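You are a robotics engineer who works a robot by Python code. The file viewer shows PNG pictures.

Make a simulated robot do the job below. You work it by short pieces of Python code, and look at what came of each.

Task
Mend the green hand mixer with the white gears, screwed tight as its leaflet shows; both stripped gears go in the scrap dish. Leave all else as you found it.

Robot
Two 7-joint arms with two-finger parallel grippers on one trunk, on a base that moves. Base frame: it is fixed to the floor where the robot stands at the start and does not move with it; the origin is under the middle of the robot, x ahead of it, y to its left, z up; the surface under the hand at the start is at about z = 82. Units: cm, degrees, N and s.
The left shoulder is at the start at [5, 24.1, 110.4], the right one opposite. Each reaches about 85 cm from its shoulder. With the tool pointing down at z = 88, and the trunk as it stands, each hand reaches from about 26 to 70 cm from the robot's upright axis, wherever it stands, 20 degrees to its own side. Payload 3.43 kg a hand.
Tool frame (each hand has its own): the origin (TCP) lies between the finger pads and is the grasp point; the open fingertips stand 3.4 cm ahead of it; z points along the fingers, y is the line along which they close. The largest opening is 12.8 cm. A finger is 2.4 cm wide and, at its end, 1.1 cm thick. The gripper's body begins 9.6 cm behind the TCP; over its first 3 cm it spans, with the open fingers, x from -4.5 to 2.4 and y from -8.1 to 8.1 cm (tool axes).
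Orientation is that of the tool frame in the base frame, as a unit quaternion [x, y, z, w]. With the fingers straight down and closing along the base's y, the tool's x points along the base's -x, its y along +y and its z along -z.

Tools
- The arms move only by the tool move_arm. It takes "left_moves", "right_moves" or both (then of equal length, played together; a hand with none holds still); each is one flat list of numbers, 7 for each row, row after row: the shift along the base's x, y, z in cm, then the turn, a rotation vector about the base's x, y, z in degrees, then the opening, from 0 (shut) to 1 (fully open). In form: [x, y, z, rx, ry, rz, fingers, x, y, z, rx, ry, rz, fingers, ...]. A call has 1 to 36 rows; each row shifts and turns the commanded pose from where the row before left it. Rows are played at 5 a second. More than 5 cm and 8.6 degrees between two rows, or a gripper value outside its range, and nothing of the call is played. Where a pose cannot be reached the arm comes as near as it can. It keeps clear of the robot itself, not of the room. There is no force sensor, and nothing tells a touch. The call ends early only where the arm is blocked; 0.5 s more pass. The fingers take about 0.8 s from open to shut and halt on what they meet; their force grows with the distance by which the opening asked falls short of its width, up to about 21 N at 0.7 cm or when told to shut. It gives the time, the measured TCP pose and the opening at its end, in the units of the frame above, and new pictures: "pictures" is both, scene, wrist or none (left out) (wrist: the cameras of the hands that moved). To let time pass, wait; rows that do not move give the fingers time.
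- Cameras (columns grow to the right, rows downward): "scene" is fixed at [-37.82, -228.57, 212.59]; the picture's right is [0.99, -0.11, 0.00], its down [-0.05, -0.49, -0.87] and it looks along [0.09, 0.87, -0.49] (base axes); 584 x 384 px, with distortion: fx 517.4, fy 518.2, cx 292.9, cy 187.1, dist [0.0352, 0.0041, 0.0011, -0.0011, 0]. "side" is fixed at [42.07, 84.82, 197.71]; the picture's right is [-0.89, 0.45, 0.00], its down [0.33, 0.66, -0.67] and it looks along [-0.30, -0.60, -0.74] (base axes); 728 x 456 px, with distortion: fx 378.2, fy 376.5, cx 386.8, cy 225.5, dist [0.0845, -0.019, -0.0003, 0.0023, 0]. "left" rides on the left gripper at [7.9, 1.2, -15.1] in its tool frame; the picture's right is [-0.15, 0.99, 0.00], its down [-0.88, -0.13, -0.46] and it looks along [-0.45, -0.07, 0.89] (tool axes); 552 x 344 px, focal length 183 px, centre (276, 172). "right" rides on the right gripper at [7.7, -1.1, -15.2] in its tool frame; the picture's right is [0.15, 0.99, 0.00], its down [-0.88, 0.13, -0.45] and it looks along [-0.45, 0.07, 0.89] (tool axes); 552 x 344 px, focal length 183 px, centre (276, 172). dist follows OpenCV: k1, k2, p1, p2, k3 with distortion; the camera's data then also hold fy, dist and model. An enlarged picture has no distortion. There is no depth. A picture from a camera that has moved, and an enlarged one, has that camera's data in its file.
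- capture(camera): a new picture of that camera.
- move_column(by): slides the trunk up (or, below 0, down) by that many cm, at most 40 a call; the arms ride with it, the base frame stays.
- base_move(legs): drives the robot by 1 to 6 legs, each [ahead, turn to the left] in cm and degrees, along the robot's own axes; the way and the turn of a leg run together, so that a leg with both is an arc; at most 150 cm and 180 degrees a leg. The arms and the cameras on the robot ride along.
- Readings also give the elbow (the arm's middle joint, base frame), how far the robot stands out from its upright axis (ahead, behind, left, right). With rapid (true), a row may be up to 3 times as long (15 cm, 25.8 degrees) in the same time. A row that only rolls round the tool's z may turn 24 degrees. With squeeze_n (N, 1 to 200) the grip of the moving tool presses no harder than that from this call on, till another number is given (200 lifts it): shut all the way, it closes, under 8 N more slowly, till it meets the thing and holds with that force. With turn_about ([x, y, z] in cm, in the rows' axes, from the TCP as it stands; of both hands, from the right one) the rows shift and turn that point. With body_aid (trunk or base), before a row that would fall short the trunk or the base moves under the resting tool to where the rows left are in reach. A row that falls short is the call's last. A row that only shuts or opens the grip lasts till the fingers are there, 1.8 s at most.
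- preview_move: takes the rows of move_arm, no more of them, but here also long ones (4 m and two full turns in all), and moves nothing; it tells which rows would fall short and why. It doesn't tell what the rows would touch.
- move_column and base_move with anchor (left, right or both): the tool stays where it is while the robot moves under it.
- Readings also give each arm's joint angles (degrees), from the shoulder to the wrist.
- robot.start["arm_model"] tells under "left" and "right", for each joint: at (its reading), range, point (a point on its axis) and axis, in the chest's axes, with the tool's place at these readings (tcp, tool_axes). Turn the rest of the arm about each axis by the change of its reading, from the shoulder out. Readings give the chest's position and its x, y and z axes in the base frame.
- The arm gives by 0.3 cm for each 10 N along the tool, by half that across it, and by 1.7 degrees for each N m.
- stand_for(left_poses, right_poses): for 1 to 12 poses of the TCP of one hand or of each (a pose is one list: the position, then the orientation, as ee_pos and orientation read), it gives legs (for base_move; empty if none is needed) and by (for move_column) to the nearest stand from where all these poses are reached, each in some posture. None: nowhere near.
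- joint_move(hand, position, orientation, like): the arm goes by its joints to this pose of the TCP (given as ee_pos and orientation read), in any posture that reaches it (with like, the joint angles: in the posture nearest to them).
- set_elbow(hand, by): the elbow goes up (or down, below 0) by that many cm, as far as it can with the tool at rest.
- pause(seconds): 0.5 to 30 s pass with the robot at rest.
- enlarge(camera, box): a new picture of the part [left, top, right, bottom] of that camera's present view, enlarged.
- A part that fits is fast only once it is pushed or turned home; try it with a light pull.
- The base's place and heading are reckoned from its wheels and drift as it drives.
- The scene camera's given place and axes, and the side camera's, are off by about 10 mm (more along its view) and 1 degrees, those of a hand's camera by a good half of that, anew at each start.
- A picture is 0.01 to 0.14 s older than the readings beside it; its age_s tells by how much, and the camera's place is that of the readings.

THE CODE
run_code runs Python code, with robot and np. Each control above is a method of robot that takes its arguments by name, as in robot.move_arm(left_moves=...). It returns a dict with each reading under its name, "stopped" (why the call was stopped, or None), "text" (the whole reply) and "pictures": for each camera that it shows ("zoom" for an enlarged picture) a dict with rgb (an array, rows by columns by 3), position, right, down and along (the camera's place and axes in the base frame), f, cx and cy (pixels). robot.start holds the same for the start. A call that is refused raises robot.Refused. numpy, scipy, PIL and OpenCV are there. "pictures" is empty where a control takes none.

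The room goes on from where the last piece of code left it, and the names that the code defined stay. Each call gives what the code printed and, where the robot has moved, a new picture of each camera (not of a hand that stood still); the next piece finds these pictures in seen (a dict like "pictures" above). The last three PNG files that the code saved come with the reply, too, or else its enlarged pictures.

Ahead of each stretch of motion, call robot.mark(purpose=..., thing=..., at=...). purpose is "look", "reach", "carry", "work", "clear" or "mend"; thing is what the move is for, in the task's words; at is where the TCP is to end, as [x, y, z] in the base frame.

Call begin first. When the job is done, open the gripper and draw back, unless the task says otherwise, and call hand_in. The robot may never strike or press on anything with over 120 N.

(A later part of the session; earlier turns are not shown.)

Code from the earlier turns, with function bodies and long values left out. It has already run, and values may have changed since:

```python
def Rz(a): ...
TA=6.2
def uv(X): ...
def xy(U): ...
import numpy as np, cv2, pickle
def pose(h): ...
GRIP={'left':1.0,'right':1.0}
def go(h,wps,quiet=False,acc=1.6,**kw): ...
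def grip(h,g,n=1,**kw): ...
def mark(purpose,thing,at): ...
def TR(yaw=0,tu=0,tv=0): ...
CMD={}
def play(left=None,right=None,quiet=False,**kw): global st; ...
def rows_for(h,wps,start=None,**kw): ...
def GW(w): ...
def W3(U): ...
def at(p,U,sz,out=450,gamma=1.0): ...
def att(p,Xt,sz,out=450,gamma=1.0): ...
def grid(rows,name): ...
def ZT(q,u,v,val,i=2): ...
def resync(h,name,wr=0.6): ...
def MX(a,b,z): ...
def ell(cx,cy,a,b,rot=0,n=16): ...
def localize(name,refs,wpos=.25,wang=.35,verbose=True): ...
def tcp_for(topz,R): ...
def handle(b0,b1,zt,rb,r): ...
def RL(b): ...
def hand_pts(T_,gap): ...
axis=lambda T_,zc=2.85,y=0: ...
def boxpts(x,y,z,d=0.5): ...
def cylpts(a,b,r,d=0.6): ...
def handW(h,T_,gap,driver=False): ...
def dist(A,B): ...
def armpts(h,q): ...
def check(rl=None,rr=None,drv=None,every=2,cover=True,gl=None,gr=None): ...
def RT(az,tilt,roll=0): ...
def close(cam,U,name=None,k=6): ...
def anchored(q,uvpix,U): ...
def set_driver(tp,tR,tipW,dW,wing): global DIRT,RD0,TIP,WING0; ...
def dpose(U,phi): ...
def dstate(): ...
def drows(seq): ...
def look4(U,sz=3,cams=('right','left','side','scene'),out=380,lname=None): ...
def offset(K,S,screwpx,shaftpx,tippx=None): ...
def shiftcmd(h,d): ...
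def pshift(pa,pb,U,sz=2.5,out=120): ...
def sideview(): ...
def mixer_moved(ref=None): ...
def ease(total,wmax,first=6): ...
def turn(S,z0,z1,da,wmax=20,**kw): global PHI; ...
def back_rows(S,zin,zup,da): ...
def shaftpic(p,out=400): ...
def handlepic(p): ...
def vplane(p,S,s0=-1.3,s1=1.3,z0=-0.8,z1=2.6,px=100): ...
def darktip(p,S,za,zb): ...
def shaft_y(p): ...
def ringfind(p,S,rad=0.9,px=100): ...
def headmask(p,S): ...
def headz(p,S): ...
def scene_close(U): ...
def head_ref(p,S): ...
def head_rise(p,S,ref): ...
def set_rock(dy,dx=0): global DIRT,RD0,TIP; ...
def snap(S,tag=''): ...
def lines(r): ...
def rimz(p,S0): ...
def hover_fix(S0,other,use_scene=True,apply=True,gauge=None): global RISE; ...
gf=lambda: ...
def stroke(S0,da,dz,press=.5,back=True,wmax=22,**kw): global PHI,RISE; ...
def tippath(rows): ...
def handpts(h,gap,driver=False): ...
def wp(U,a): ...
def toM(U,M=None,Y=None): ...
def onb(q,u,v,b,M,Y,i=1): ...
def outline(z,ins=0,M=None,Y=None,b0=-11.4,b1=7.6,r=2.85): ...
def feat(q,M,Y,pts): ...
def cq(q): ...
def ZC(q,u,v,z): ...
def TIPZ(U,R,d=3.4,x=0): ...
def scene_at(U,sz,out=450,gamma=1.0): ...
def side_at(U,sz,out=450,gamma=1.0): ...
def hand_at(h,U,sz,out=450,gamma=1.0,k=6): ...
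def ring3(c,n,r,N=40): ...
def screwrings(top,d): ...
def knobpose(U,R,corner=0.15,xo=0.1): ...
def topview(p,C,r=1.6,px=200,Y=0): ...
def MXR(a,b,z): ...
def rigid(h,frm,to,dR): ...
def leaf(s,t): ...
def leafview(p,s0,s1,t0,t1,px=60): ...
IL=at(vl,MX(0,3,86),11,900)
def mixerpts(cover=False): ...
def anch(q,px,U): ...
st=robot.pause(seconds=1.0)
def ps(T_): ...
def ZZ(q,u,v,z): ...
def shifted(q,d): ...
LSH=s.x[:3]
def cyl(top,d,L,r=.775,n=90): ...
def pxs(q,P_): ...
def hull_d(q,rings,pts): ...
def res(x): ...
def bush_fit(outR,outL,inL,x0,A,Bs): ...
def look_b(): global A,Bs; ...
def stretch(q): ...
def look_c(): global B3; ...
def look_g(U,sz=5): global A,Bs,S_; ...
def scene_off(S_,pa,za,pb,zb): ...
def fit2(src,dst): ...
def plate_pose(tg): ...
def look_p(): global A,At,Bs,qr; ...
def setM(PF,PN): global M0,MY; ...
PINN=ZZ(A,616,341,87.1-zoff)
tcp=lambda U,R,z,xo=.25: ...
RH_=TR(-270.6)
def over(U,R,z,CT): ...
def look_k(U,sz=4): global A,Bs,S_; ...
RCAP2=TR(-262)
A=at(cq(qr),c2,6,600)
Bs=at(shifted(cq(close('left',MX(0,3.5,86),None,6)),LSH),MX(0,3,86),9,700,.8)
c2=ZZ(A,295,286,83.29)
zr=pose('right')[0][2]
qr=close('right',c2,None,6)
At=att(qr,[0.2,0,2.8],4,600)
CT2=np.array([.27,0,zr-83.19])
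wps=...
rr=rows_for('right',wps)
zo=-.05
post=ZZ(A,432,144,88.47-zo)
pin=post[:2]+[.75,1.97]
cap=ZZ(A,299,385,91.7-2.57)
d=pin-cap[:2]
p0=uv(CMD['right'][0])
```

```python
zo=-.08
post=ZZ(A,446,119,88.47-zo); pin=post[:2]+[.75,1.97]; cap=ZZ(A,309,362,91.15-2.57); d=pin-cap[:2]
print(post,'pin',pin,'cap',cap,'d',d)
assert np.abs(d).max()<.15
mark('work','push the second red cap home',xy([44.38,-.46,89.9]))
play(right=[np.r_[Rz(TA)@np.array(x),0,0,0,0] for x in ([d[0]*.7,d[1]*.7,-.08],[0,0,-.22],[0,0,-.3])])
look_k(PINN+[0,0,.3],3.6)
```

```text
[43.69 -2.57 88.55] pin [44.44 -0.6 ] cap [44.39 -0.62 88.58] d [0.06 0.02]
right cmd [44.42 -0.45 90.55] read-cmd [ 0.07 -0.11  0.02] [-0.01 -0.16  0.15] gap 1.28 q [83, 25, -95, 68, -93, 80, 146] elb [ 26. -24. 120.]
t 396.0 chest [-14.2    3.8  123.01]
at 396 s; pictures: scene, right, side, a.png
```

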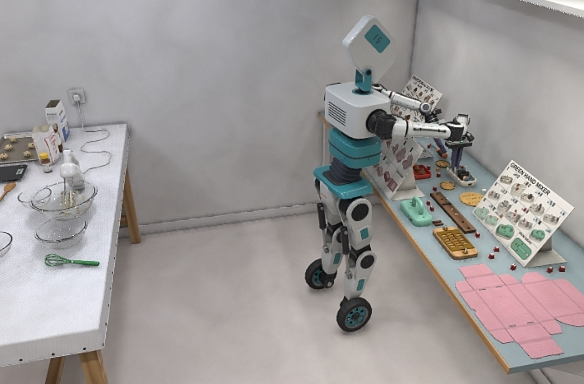

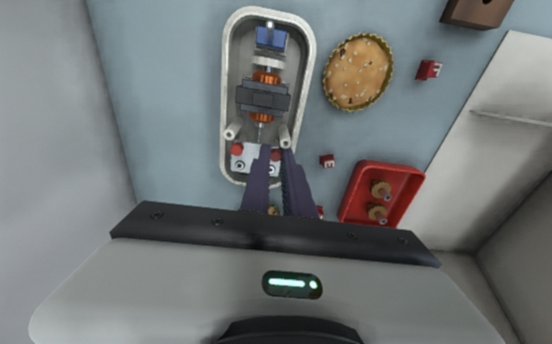

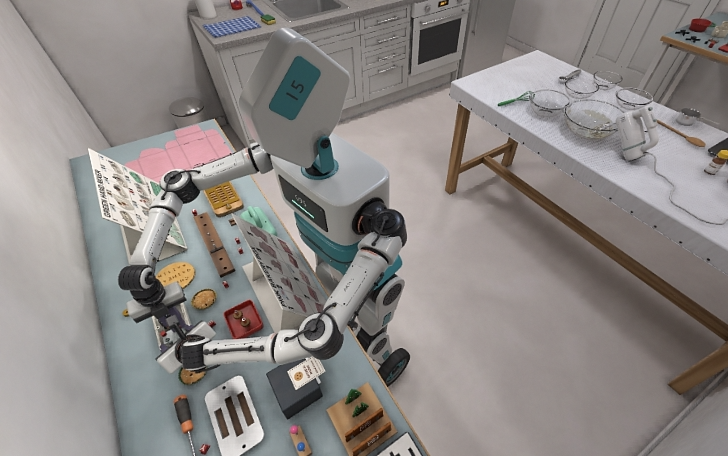

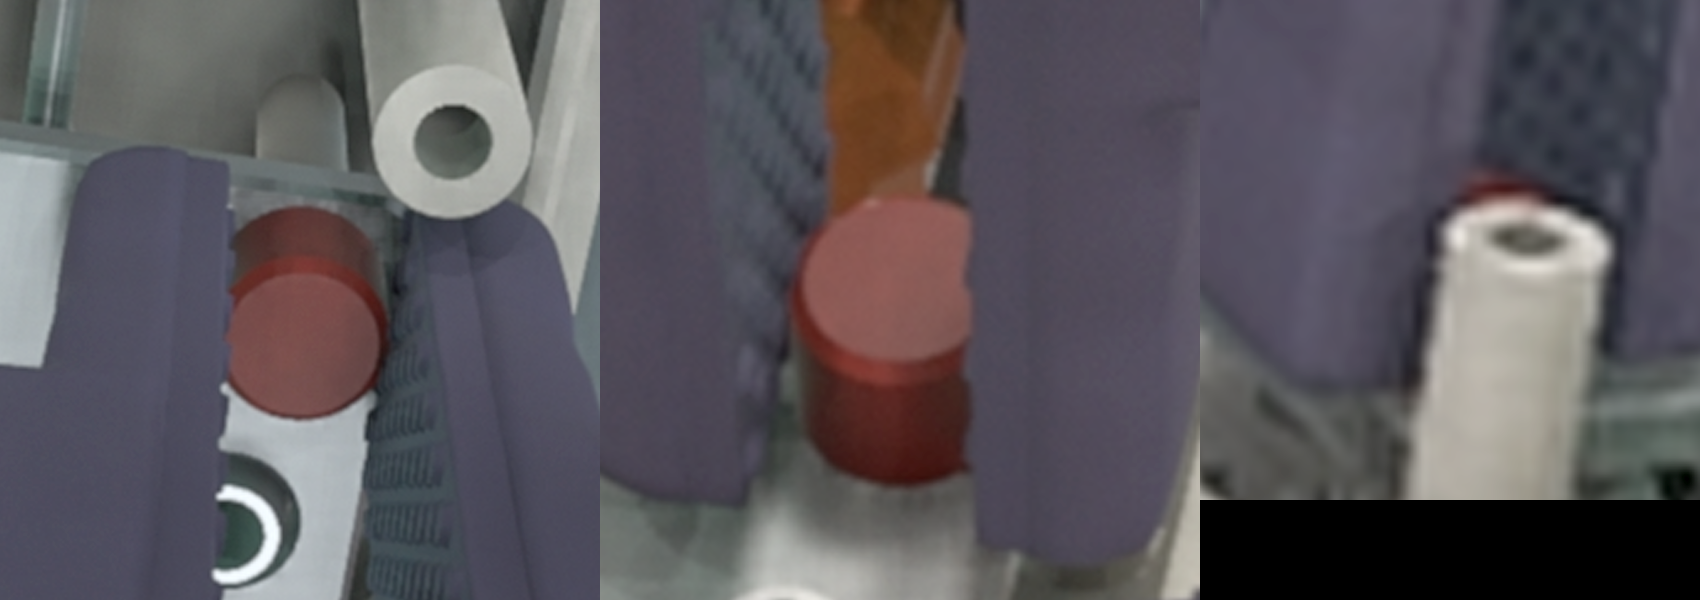

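```python
play(right=[np.r_[0,0,z,0,0,0,0] for z in (-.25,-.25,-.2,-.1)])
LW0=at(cq(close('left',MX(0,3.5,86),None,6)),MX(0,3.2,86),9,600,.8); S1=scene_at(MX(0,2,87),9,600,.9)
mark('work','try the second red cap with a light pull',xy([44.42,-.45,90.85]))
play(right=[np.r_[0,0,z,0,0,0,0] for z in (.5,.4,.2)])
LW1=at(cq(close('left',MX(0,3.5,86),None,6)),MX(0,3.2,86),9,600,.8); S2=scene_at(MX(0,2,87),9,600,.9)
grid([[LW0,LW1],[S1,S2]],'/workdir/a.png')
```

```text
right cmd [44.42 -0.45 89.75] read-cmd [ 0.04 -0.12  0.77] [-0.09 -0.08 -0.09] gap 1.28 q [83, 25, -95, 68, -93, 80, 146] elb [ 26. -24. 119.]
t 397.3 chest [-14.43   3.6  122.94] 
right cmd [44.42 -0.45 90.85] read-cmd [ 0.19 -0.08 -0.28] [0.01 0.16 0.08] gap 1.28 q [84, 25, -96, 68, -92, 80, 146] elb [ 26. -24. 120.]
t 398.1 chest [-14.05   3.69 123.22]
at 398 s; pictures: scene, side, a.png
```

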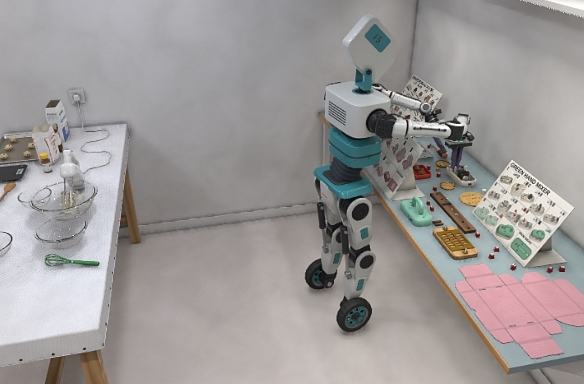

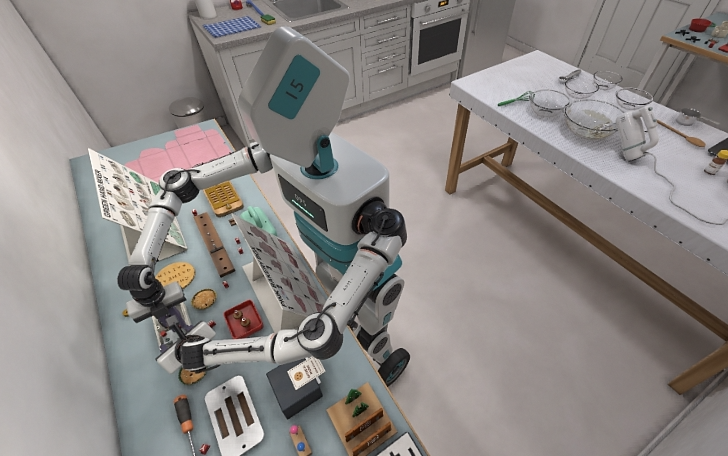

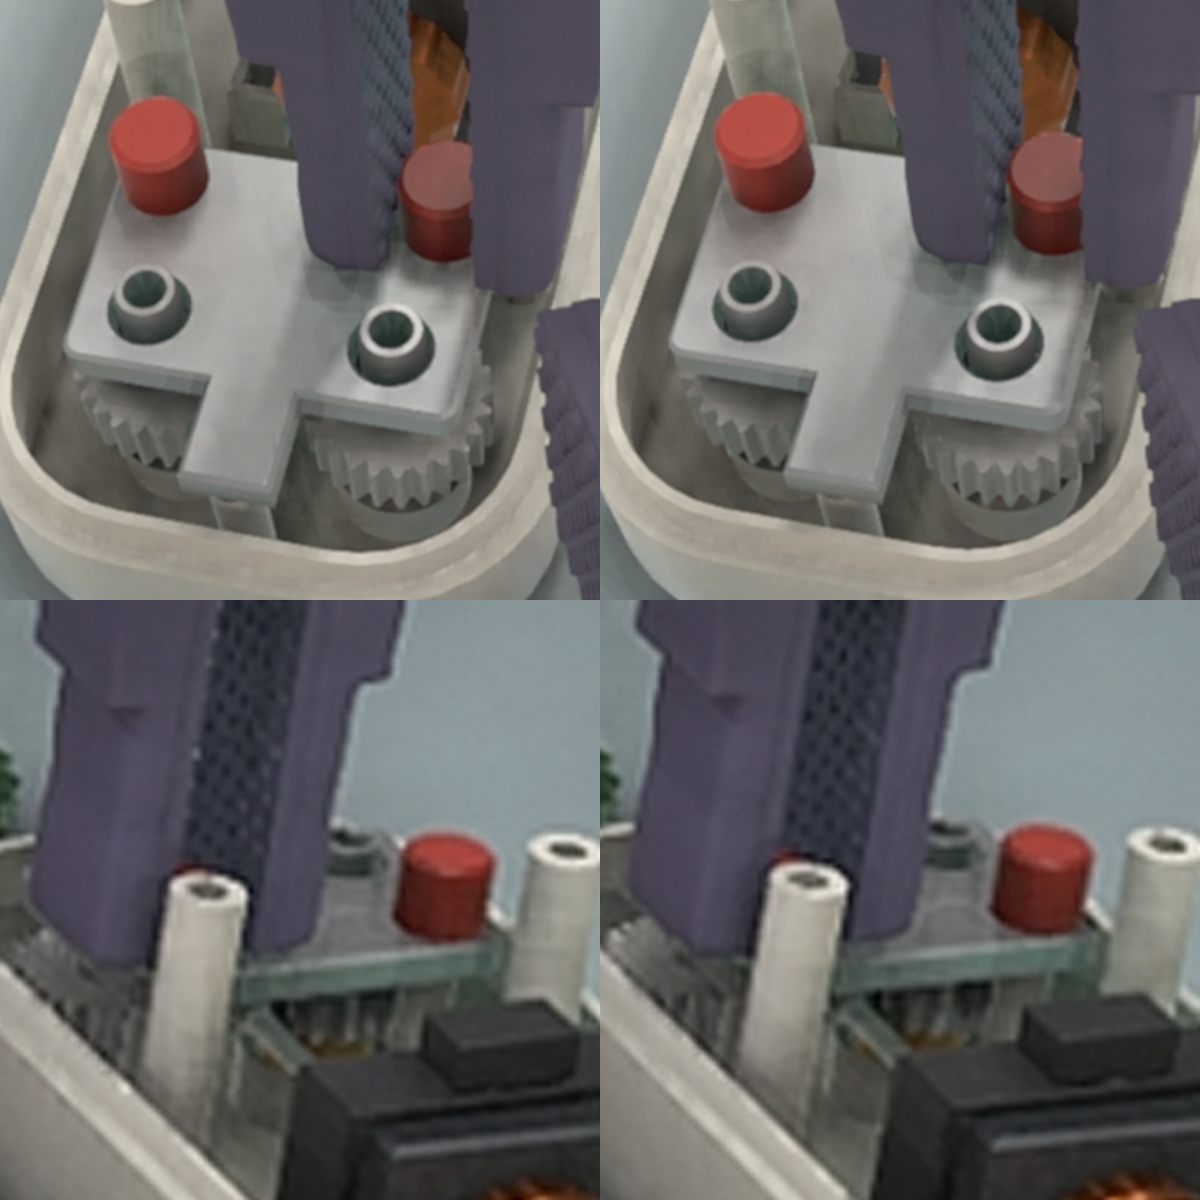

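```python
play(right=[np.r_[0,0,z,0,0,0,0] for z in (-.3,-.25)],quiet=True)
mark('clear','second red cap',xy([44.42,-.45,93.5]))
play(right=[np.r_[0,0,.15,0,0,0,0],np.r_[0,0,0,0,0,0,GW(2.0)]],quiet=True)
p0=uv(CMD['right'][0]); REJ=TR(-180); UE=np.array([26.2,-28.15,84.0])
wps=[dict(p=xy(p0+[0,0,3.3]),v=1.6,b=.8),dict(p=xy([39,-3,95]),R=TR(-255),b=2.5),dict(p=xy([27.5,-26,94.0]),R=REJ,b=2),dict(p=xy([UE[0],UE[1],91.3]),v=1.6)]
rr=rows_for('right',wps); check(None,rr,every=2,cover=False)
mark('reach','black ejector',xy([UE[0],UE[1],87.2]))
play(right=rr)
qr=close('right',UE,None,6); A=at(cq(qr),UE,8,700,.7)
Bs=at(shifted(cq(close('left',MX(0,2,87),None,6)),LSH),MX(0,2.3,86.8),9,700,.8); S_=scene_at(UE+[0,0,1],8,550,.8)
grid([[A,Bs,S_]],'/workdir/a.png')
```

```text
0 L [44.  9. 96.] R [44. -0. 92.] L-R 4.1 leaflets 9.1 8.9 mixer 7.3 0.5 q7 123 147
2 L [44.  9. 96.] R [43. -1. 94.] L-R 4.7 leaflets 9.1 10.2 mixer 7.3 2.1 q7 123 146
4 L [44.  9. 96.] R [39. -4. 95.] L-R 6.8 leaflets 9.1 12.3 mixer 7.3 4.0 q7 123 138
6 L [44.  9. 96.] R [36. -9. 95.] L-R 11.6 leaflets 9.1 12.8 mixer 7.3 6.2 q7 123 122
8 L [44.  9. 96.] R [ 34. -13.  95.] L-R 15.9 leaflets 9.1 11.1 mixer 7.3 8.1 q7 123 105
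10 L [44.  9. 96.] R [ 31. -18.  94.] L-R 20.7 leaflets 9.1 9.9 mixer 7.3 10.4 q7 123 86
12 L [44.  9. 96.] R [ 29. -23.  94.] L-R 25.2 leaflets 9.1 9.2 mixer 7.3 14.3 q7 123 65
14 L [44.  9. 96.] R [ 27. -27.  93.] L-R 28.7 leaflets 9.1 9.1 mixer 7.3 17.5 q7 123 50
16 L [44.  9. 96.] R [ 26. -28.  91.] L-R 30.0 leaflets 9.1 9.6 mixer 7.3 18.9 q7 123 48
right cmd [ 26.2  -28.15  91.3 ] read-cmd [ 0.01  0.07 -0.16] [-0.22  0.13  0.34] gap 1.95 q [82, 88, -99, 122, -100, 76, 48] elb [  5. -48. 123.]
t 403.6 chest [-14.28   3.73 123.21]
at 404 s; pictures: scene, right, side, a.png
```

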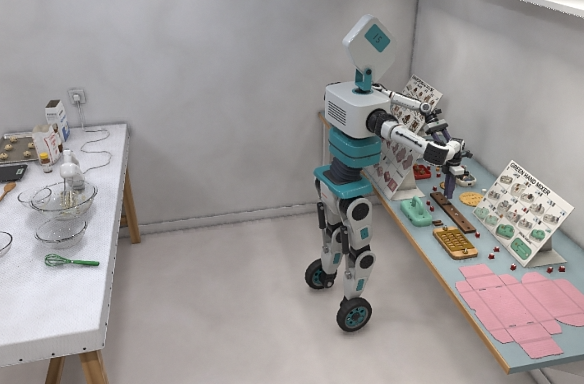

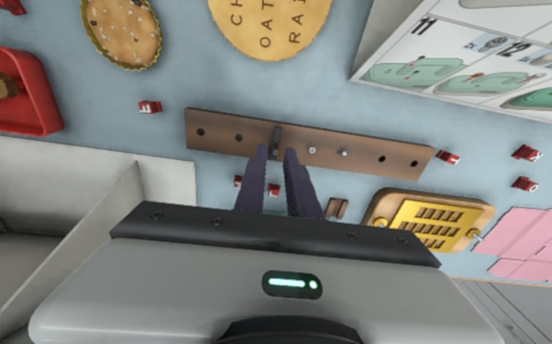

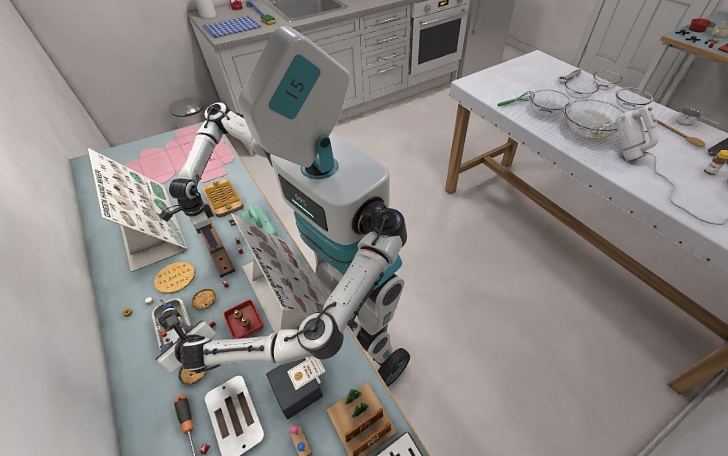

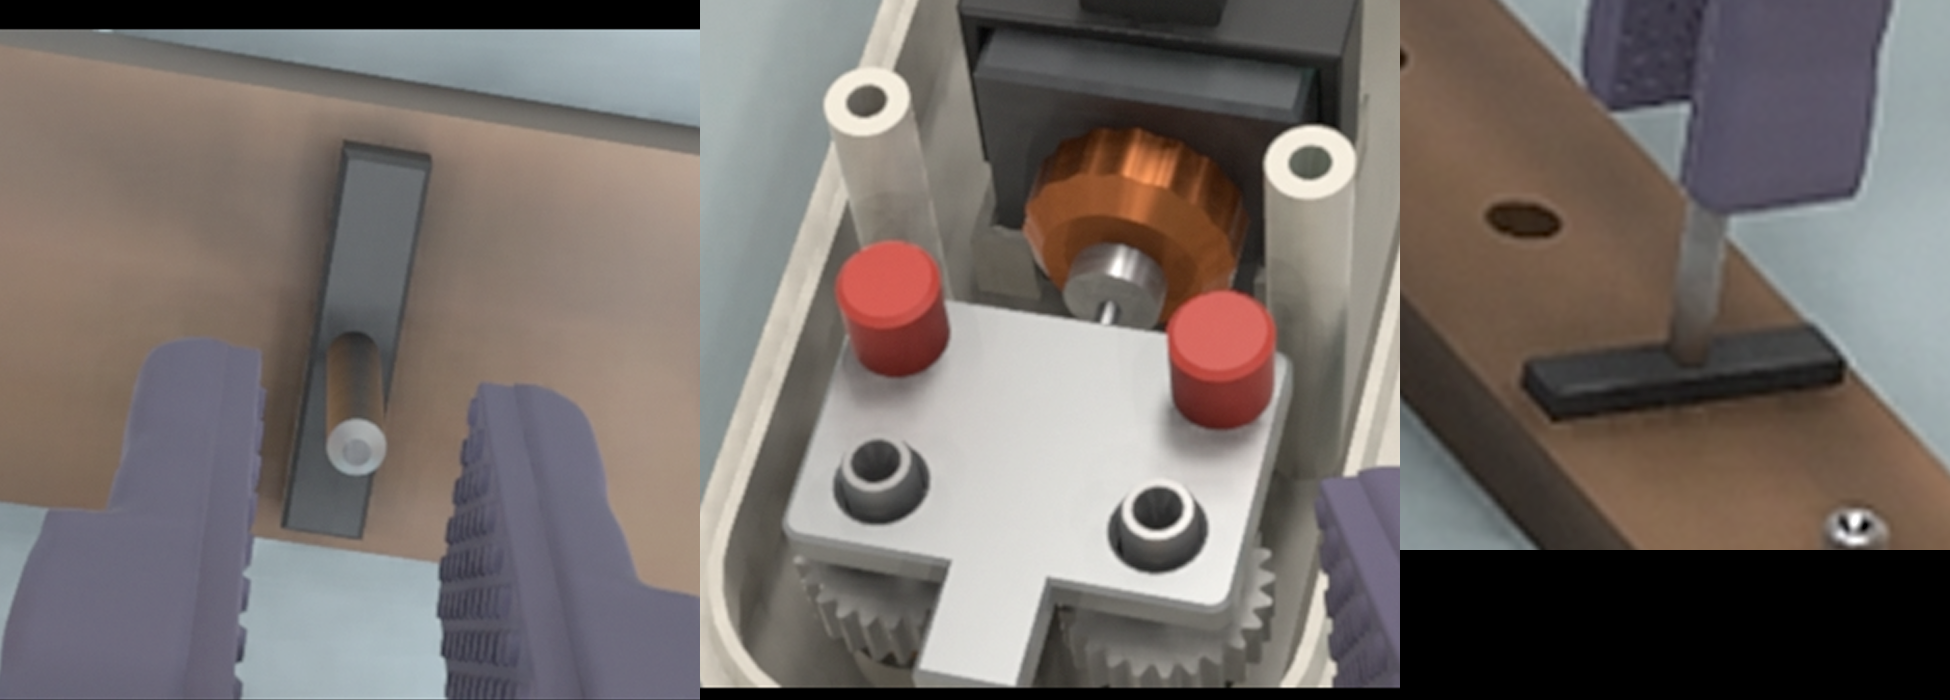

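```python
def capcheck(q,pf,pn,cf,cn):
    F,N=ZZ(q,*pf,88.47),ZZ(q,*pn,88.47); m=(F+N)/2; a=(F-N)/np.linalg.norm(F-N); b=np.cross([0,0,1],a)
    return [np.round([(ZZ(q,*c,87.7)-m)@a,(ZZ(q,*c,87.7)-m)@b],2).tolist() for c in (cf,cn)]
print('then',capcheck(IL,(226,44),(724,112),(270,272),(636,326)),'now',capcheck(Bs,(167,100),(610,162),(190,282),(522,334)))
for z in (83.8,83.95,84.1):
    C4=np.array([ZZ(A,*p_,z) for p_ in [(343,152),(431,165),(362,538),(282,527)]]); print(z,C4[:,:2].round(2).tolist(),C4.mean(0).round(2),np.degrees(np.arctan2(*((C4[0]+C4[1]-C4[2]-C4[3])[1::-1]))))
print([ZZ(A,356,450,z).round(2) for z in (86.7,86.9,87.1)])
```

```text
then [[2.06, 2.06], [-2.22, 2.06]] now [[2.06, 2.12], [-2.24, 2.12]]
83.8 [[28.38, -27.74], [28.38, -28.73], [23.81, -28.66], [23.82, -27.69]] [ 26.1 -28.2  83.8] -0.7133785071296022
83.95 [[28.41, -27.73], [28.42, -28.71], [23.88, -28.65], [23.88, -27.68]] [ 26.15 -28.2   83.95] -0.7133785071296086
84.1 [[28.45, -27.73], [28.45, -28.7], [23.95, -28.64], [23.95, -27.68]] [ 26.2  -28.19  84.1 ] -0.7133785071295924
[array([ 26.05, -28.21,  86.7 ]), array([ 26.13, -28.2 ,  86.9 ]), array([ 26.21, -28.18,  87.1 ])]
at 404 s; pictures: none, as the robot has not moved
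```

```python
REJ=TR(-180.9)
go('right',[dict(p=xy([26.12,-28.18,88.2]),R=REJ,v=1.4,b=.3),dict(p=xy([26.12,-28.18,87.25]),v=.6)])
qr=close('right',UE,None,6); At=att(qr,[0,0,3],6,600,.7); S_=scene_at(UE+[0,0,.5],7,550,.8)
grid([[At,S_]],'/workdir/a.png')
```

```text
right cmd [ 26.12 -28.18  87.25] read-cmd [ 0.16  0.07 -0.03] [-0.11  0.12  0.2 ] gap 1.95 q [77, 85, -102, 120, -104, 69, 50] elb [  6. -48. 121.]
t 404.9 chest [-14.27   3.72 123.21]
at 405 s; pictures: scene, right, side, a.png
```

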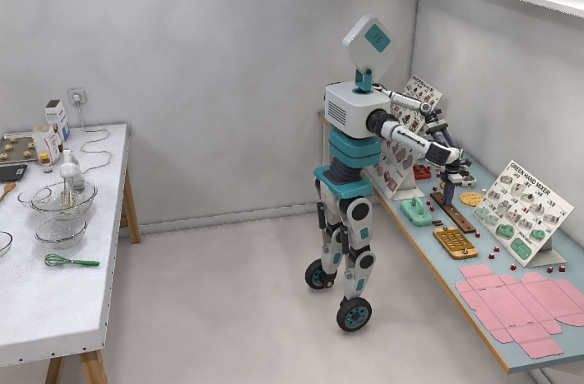

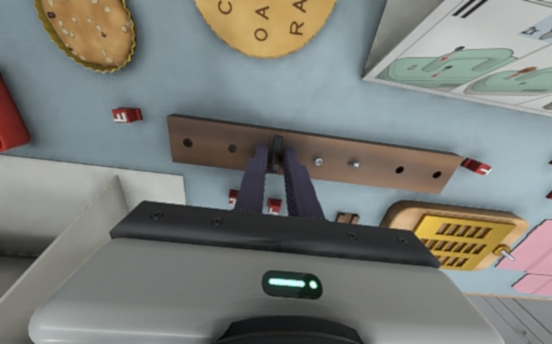

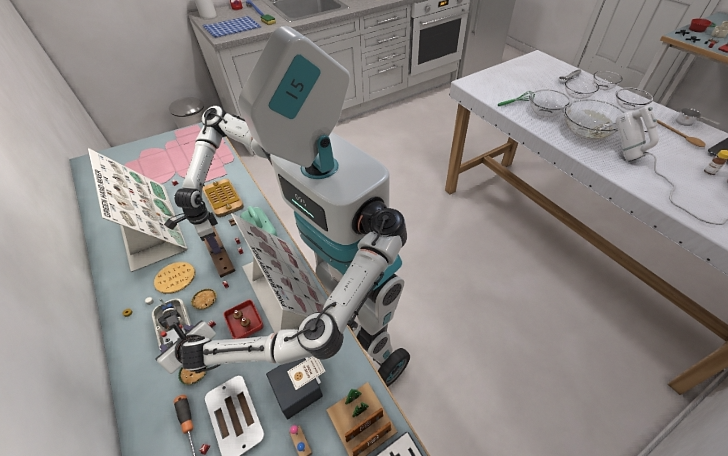

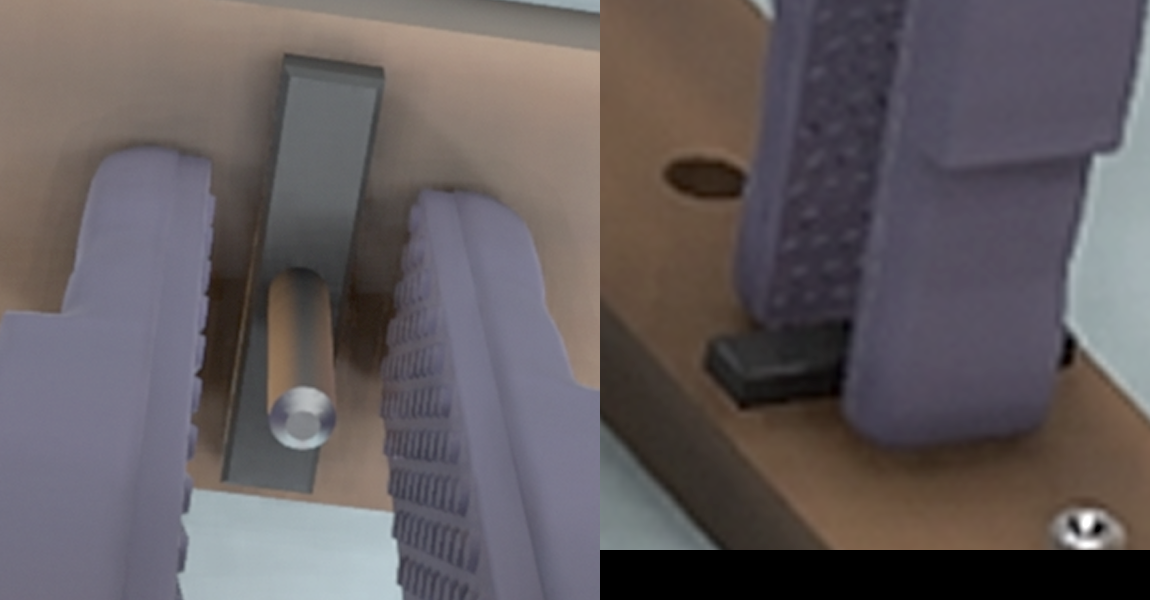

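```python
for z in (83.7,83.85,84.0,84.15):
    C4=np.array([ZZ(A,*p_,z+.16) for p_ in [(343,152),(431,165),(362,538),(282,527)]]); D4=np.array([ZT(At,*p_,87.22-z) for p_ in [(286,70),(381,82),(313,491),(222,480)]])
    print(z,'hover L',round(np.linalg.norm((C4[0]+C4[1]-C4[2]-C4[3])/2),3),'now L',round(np.linalg.norm((D4[0]+D4[1]-D4[2]-D4[3])/2),3),'centre',(C4.mean(0)[:2]+[.01,.07]).round(2),(np.array([26.28,-28.11])+D4.mean(0)[:2]*[1,-1]).round(2),D4.mean(0).round(2))
play(right=[np.r_[0,0,-.17,0,0,0,GRIP['right']]])
```

```text
83.7 hover L 4.553 now L 4.565 centre [ 26.13 -28.13] [ 26.16 -28.12] [-0.12  0.01  3.52]
83.85 hover L 4.524 now L 4.53 centre [ 26.18 -28.12] [ 26.22 -28.11] [-0.06  0.    3.37]
84.0 hover L 4.495 now L 4.495 centre [ 26.23 -28.11] [ 26.29 -28.1 ] [ 0.01 -0.01  3.22]
84.15 hover L 4.466 now L 4.46 centre [ 26.28 -28.1 ] [ 26.35 -28.09] [ 0.07 -0.02  3.07]
right cmd [ 26.12 -28.18  87.08] read-cmd [ 0.01  0.04 -0.09] [-0.11  0.01  0.2 ] gap 1.95 q [77, 85, -102, 120, -104, 69, 50] elb [  6. -48. 121.]
t 405.4 chest [-14.28   3.72 123.21]
at 405 s; pictures: scene, side
```

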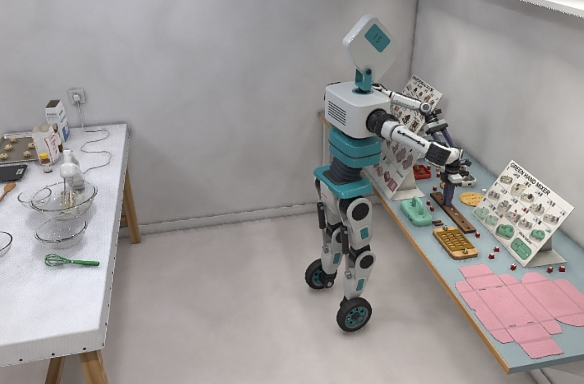

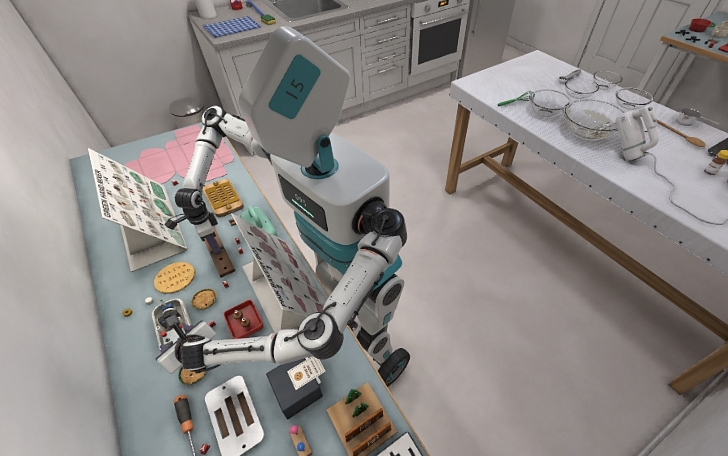

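```python
grip('right',0,squeeze_n=16)
mark('carry','black ejector into the gear shafts',xy([46.6,1.5,90.2]))
p0=uv(CMD['right'][0]); go('right',[dict(p=xy(p0+[0,0,2.2]),v=.8)])
qr=close('right',UE+[0,0,2],None,6); At=att(qr,[0,0,3],6,600,.7); S_=scene_at(UE+[0,0,1.5],7,600,.8)
grid([[At,S_]],'/workdir/a.png')
```

```text
right cmd [ 26.12 -28.18  87.08] read-cmd [ 0.    0.03 -0.1 ] [-0.11  0.01  0.2 ] gap 0.91 q [77, 85, -102, 120, -104, 69, 50] elb [  6. -48. 121.]
t 406.9 chest [-14.28   3.72 123.21] 
right cmd [ 26.12 -28.18  89.28] read-cmd [0.15 0.01 0.11] [0.01 0.11 0.2 ] gap 0.91 q [78, 87, -99, 121, -102, 73, 49] elb [  6. -48. 122.]
t 408.0 chest [-14.27   3.72 123.2 ]
at 408 s; pictures: scene, right, side, a.png
```

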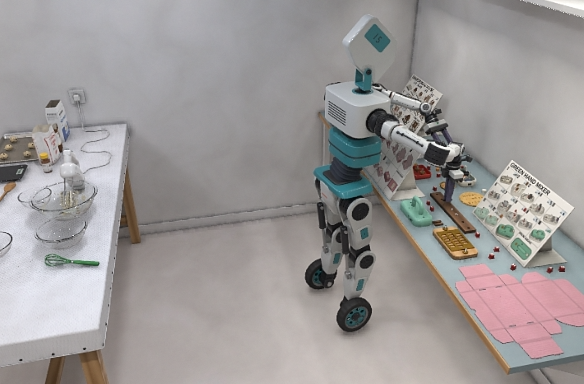

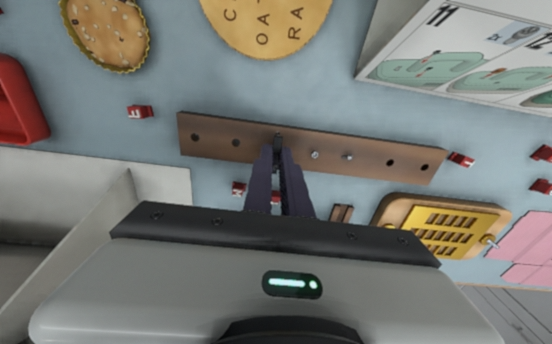

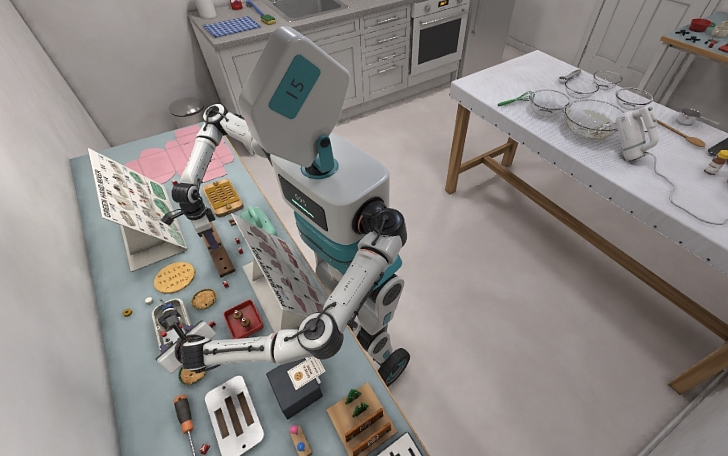

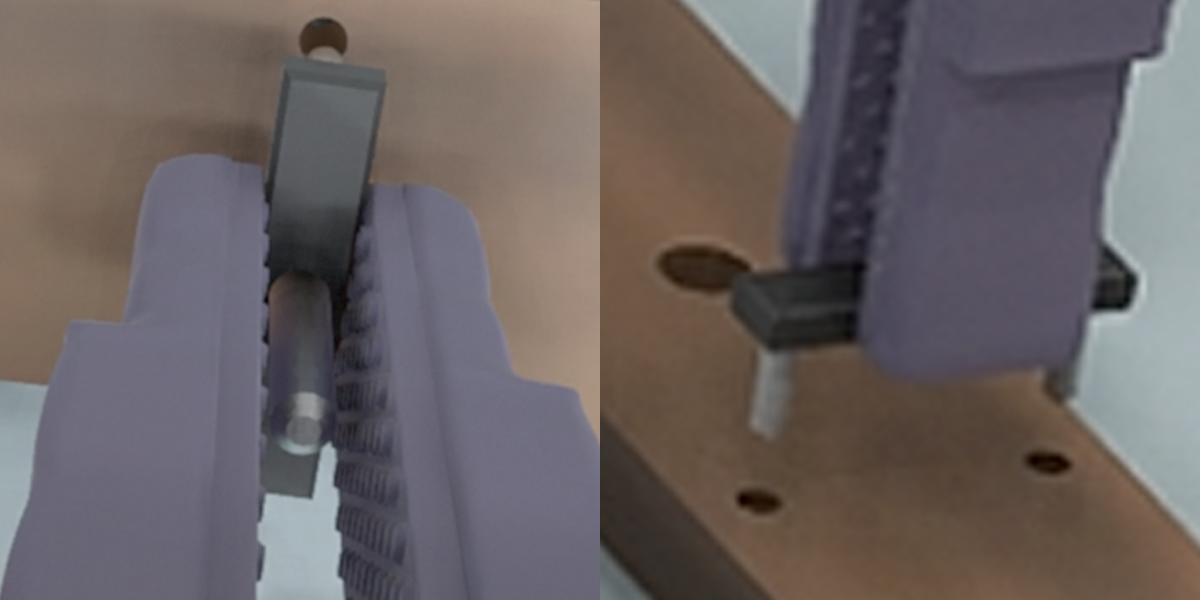

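```python
D4=np.array([ZT(At,*p_,3.05) for p_ in [(287,73),(383,86),(313,497),(222,486)]]); EC=D4.mean(0); print(EC, 'rod top',ZT(At,303,430,0.1))
p0=uv(CMD['right'][0]); REH=TR(-181.1); UH=np.array([46.65,1.52,0])
wps=[dict(p=xy(p0+[1,2,4.5]),v=3,b=2),dict(p=xy([38,-6,95.0]),R=REH,b=3),dict(p=xy([44.5,1.2,94.8]),b=1.5),dict(p=over(UH,REH,94.3,EC),b=.7,v=2.2),dict(p=over(UH,REH,92.5,EC),v=1)]
rr=rows_for('right',wps); check(None,rr,every=1,cover=False,gr=.9)
check(None,np.vstack([rr,[[0,0,-2.3,0,0,0,0]]]),every=99,cover=False,gr=1.9)
```

```text
[ 0.02 -0.01  3.05] rod top [-0.01 -0.    0.1 ]
0 L [44.  9. 96.] R [ 26. -28.  90.] L-R 29.4 leaflets 9.1 9.9 mixer 7.3 18.8 q7 123 50
1 L [44.  9. 96.] R [ 27. -27.  92.] L-R 28.8 leaflets 9.1 9.1 mixer 7.3 18.0 q7 123 51
2 L [44.  9. 96.] R [ 28. -24.  94.] L-R 26.7 leaflets 9.1 9.3 mixer 7.3 16.2 q7 123 54
3 L [44.  9. 96.] R [ 30. -21.  94.] L-R 23.1 leaflets 9.1 9.2 mixer 7.3 13.1 q7 123 59
4 L [44.  9. 96.] R [ 32. -18.  94.] L-R 19.7 leaflets 9.1 10.5 mixer 7.3 10.5 q7 123 62
5 L [44.  9. 96.] R [ 34. -14.  95.] L-R 16.4 leaflets 9.1 12.3 mixer 7.3 9.0 q7 123 64
6 L [44.  9. 96.] R [ 35. -11.  95.] L-R 13.5 leaflets 9.1 13.4 mixer 7.3 7.8 q7 123 66
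7 L [44.  9. 96.] R [37. -7. 95.] L-R 10.2 leaflets 9.1 13.2 mixer 7.3 6.1 q7 123 66
8 L [44.  9. 96.] R [40. -4. 95.] L-R 6.8 leaflets 9.1 11.7 mixer 7.3 3.7 q7 123 65
9 L [44.  9. 96.] R [42. -1. 95.] L-R 3.8 leaflets 9.1 10.3 mixer 7.3 2.9 q7 123 61
10 L [44.  9. 96.] R [45.  1. 95.] L-R 2.3 leaflets 9.1 9.0 mixer 7.3 3.2 q7 123 58
11 L [44.  9. 96.] R [46.  1. 94.] L-R 3.3 leaflets 9.1 8.5 mixer 7.3 3.3 q7 123 54
12 L [44.  9. 96.] R [47.  2. 93.] L-R 3.5 leaflets 9.1 8.2 mixer 7.3 2.9 q7 123 53
13 L [44.  9. 96.] R [47.  2. 92.] L-R 3.5 leaflets 9.1 7.8 mixer 7.3 2.7 q7 123 53
0 L [44.  9. 96.] R [ 26. -28.  90.] L-R 29.4 leaflets 9.1 9.9 mixer 7.3 18.4 q7 123 50
14 L [44.  9. 96.] R [47.  2. 90.] L-R 3.1 leaflets 9.1 6.8 mixer 7.3 1.4 q7 123 52
at 408 s; pictures: none, as the robot has not moved
```

```python
play(right=rr)
def look_e():
    global A,Bs,S_
    U=np.array([46.65,1.5,87.3]); A=at(cq(close('right',U,None,6)),U,7,600,.7); Bs=at(shifted(cq(close('left',U,None,6)),LSH),U,6.5,700,.7); S_=scene_at(U,6.5,650,.8)
    grid([[A,Bs,S_]],'/workdir/a.png')
look_e()
```

```text
right cmd [46.63  1.51 92.5 ] read-cmd [ 0.08 -0.03 -0.03] [0.01 0.11 0.29] gap 0.91 q [85, 19, -95, 58, -90, 82, 52] elb [ 27. -21. 120.]
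t 411.3 chest [-14.22   3.65 122.82]
at 411 s; pictures: scene, right, side, a.png
```

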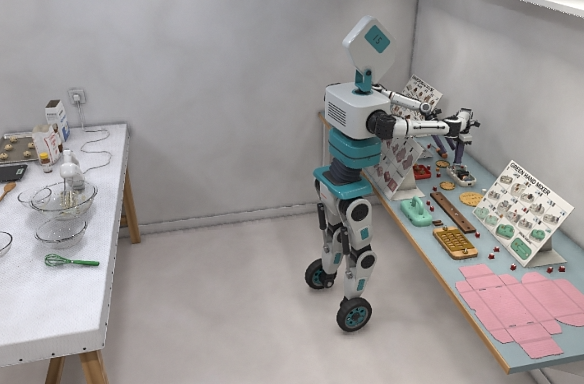

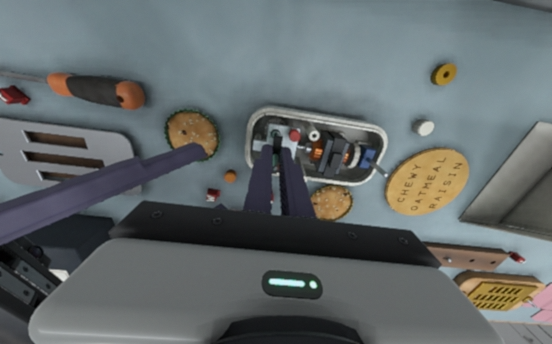

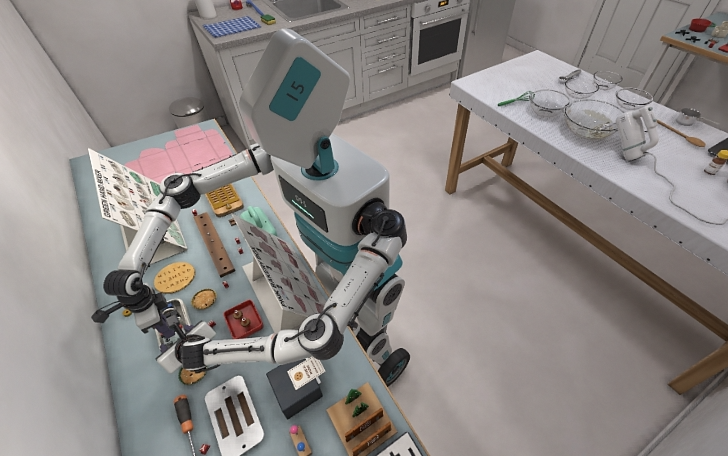

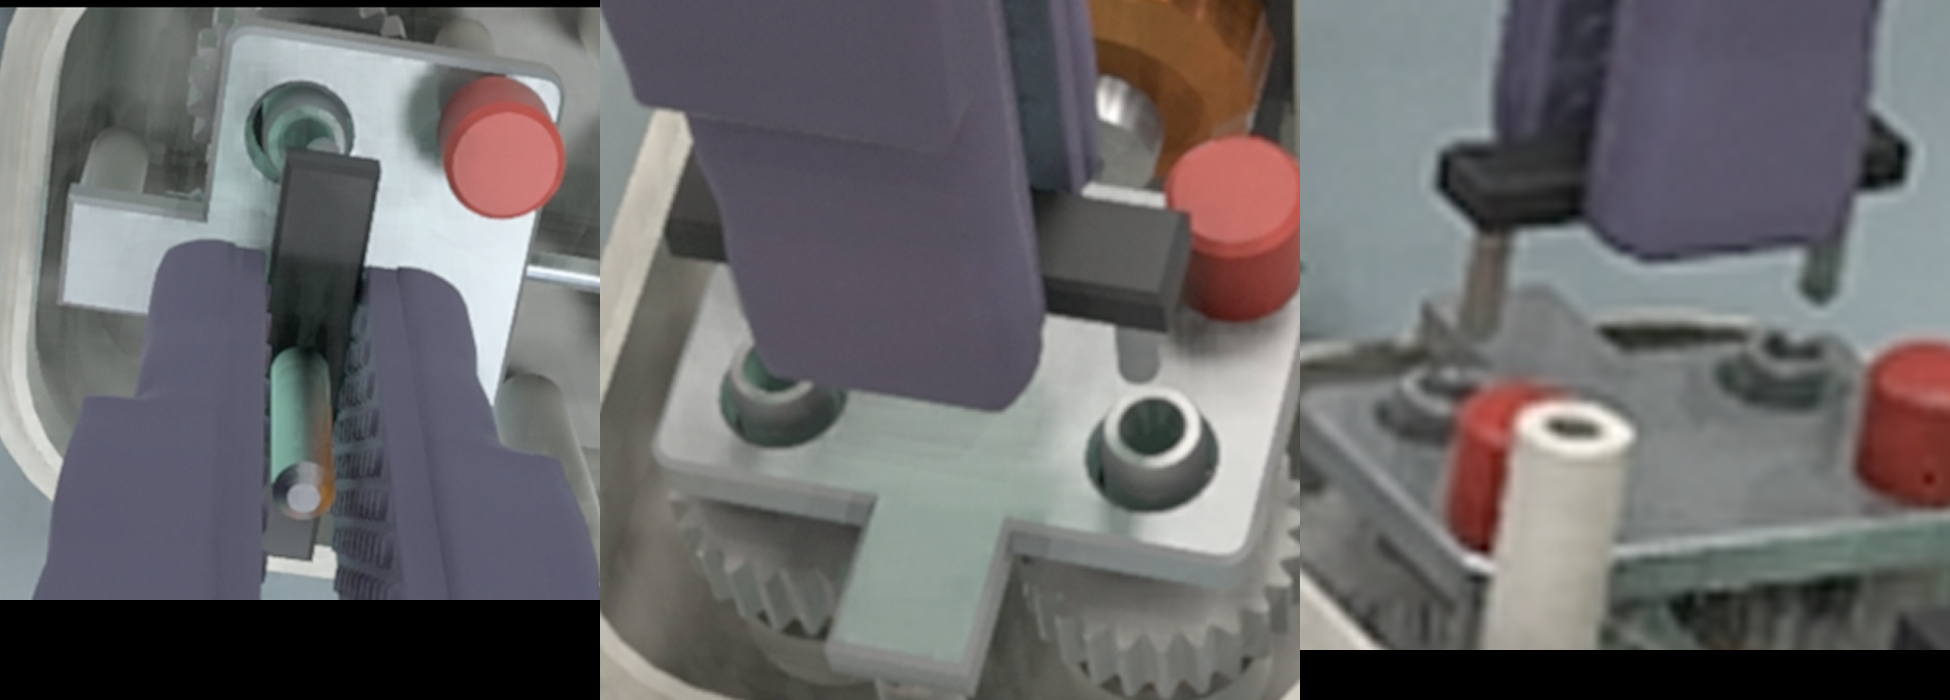

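```python
print('R far shaft',ZZ(A,305,133,86.73),'far leg',ZZ(A,322,154,87.5),'bar end',ZZ(A,331,165,89.45))
print('L near shaft',ZZ(Bs,552,425,86.7),'leg',ZZ(Bs,537,366,87.5),'far shaft',ZZ(Bs,172,370,86.7))
print('scene far',scene_off(S_,(519,292),87.5,(495,348),86.7),'near',scene_off(S_,(178,330),87.5,(152,380),86.7))
```

```text
R far shaft [48.46  1.68 86.73] far leg [48.47  1.5  87.5 ] bar end [48.93  1.51 89.45]
L near shaft [44.74  1.61 86.7 ] leg [44.86  1.5  87.5 ] far shaft [48.45  1.64 86.7 ]
scene far (array([ 0.85, -0.53]), np.float64(0.13340095574745228), np.float64(-0.31348402316861046)) near (array([ 0.85, -0.52]), np.float64(0.16571573396952713), np.float64(-0.44395865226311704))
at 411 s; pictures: none, as the robot has not moved
```

```python
p0=uv(CMD['right'][0]); go('right',[dict(p=xy(p0+[-.05,.17,-.6]),v=.35)])
look_e()
```

```text
right cmd [46.58  1.68 91.9 ] read-cmd [ 0.04 -0.11 -0.04] [0.01 0.11 0.29] gap 0.91 q [85, 19, -95, 58, -90, 82, 52] elb [ 27. -20. 120.]
t 412.1 chest [-14.22   3.66 122.81]
at 412 s; pictures: scene, right, side, a.png
```

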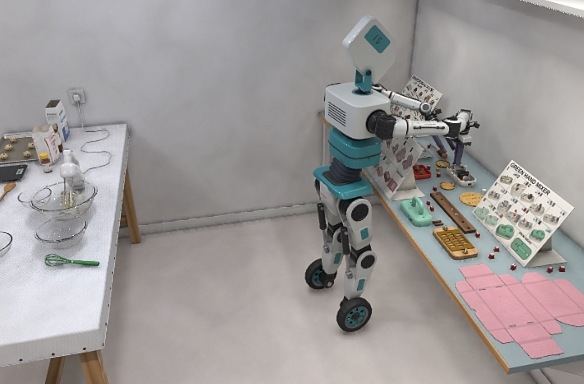

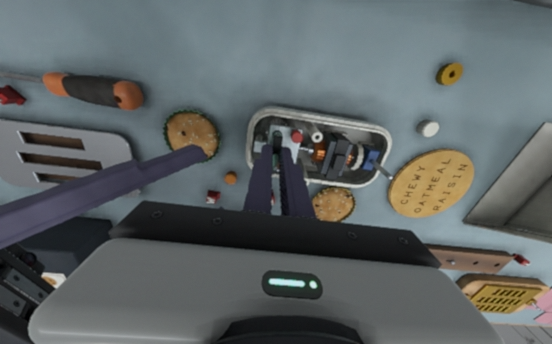

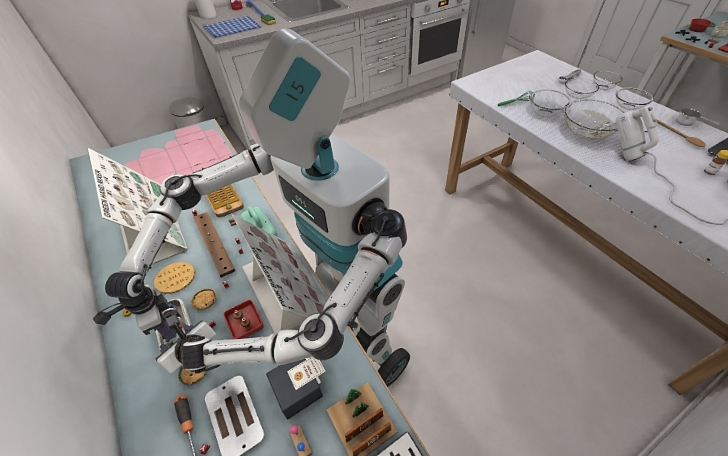

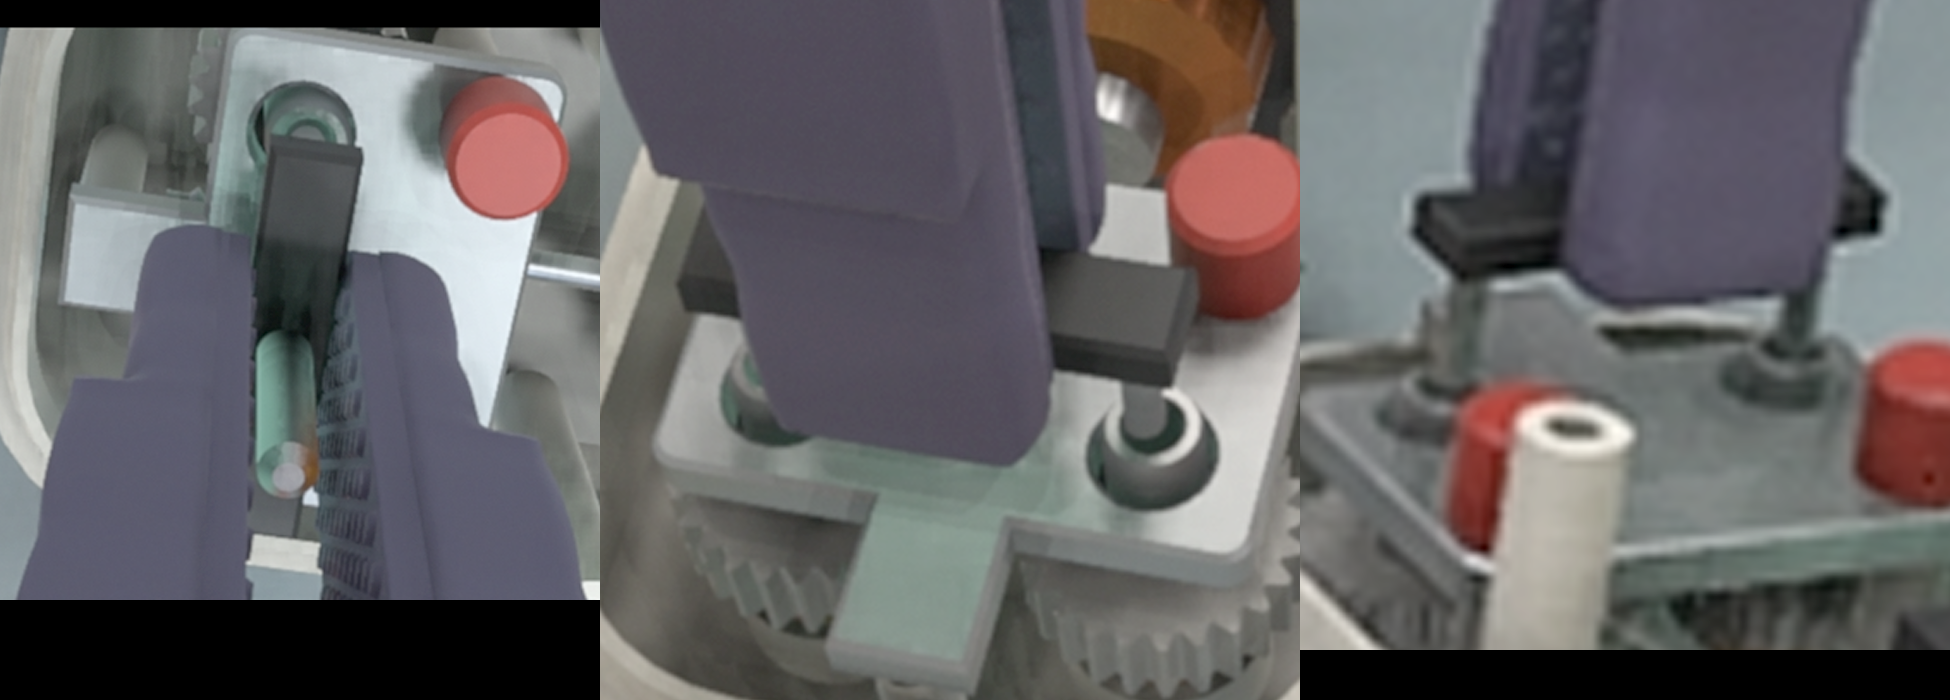

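```python
p0=uv(CMD['right'][0]); go('right',[dict(p=xy(p0+[-.04,0,-.4]),v=.25,b=.1),dict(p=xy([p0[0]-.04,p0[1],90.15]),v=.45)])
look_e()
```

```text
right cmd [46.54  1.68 90.15] read-cmd [0.08 0.07 0.37] [-0.01 -0.11  0.29] gap 0.91 q [83, 18, -96, 57, -91, 80, 52] elb [ 27. -20. 119.]
t 413.4 chest [-14.31   3.69 122.81]
at 413 s; pictures: scene, right, side, a.png
```

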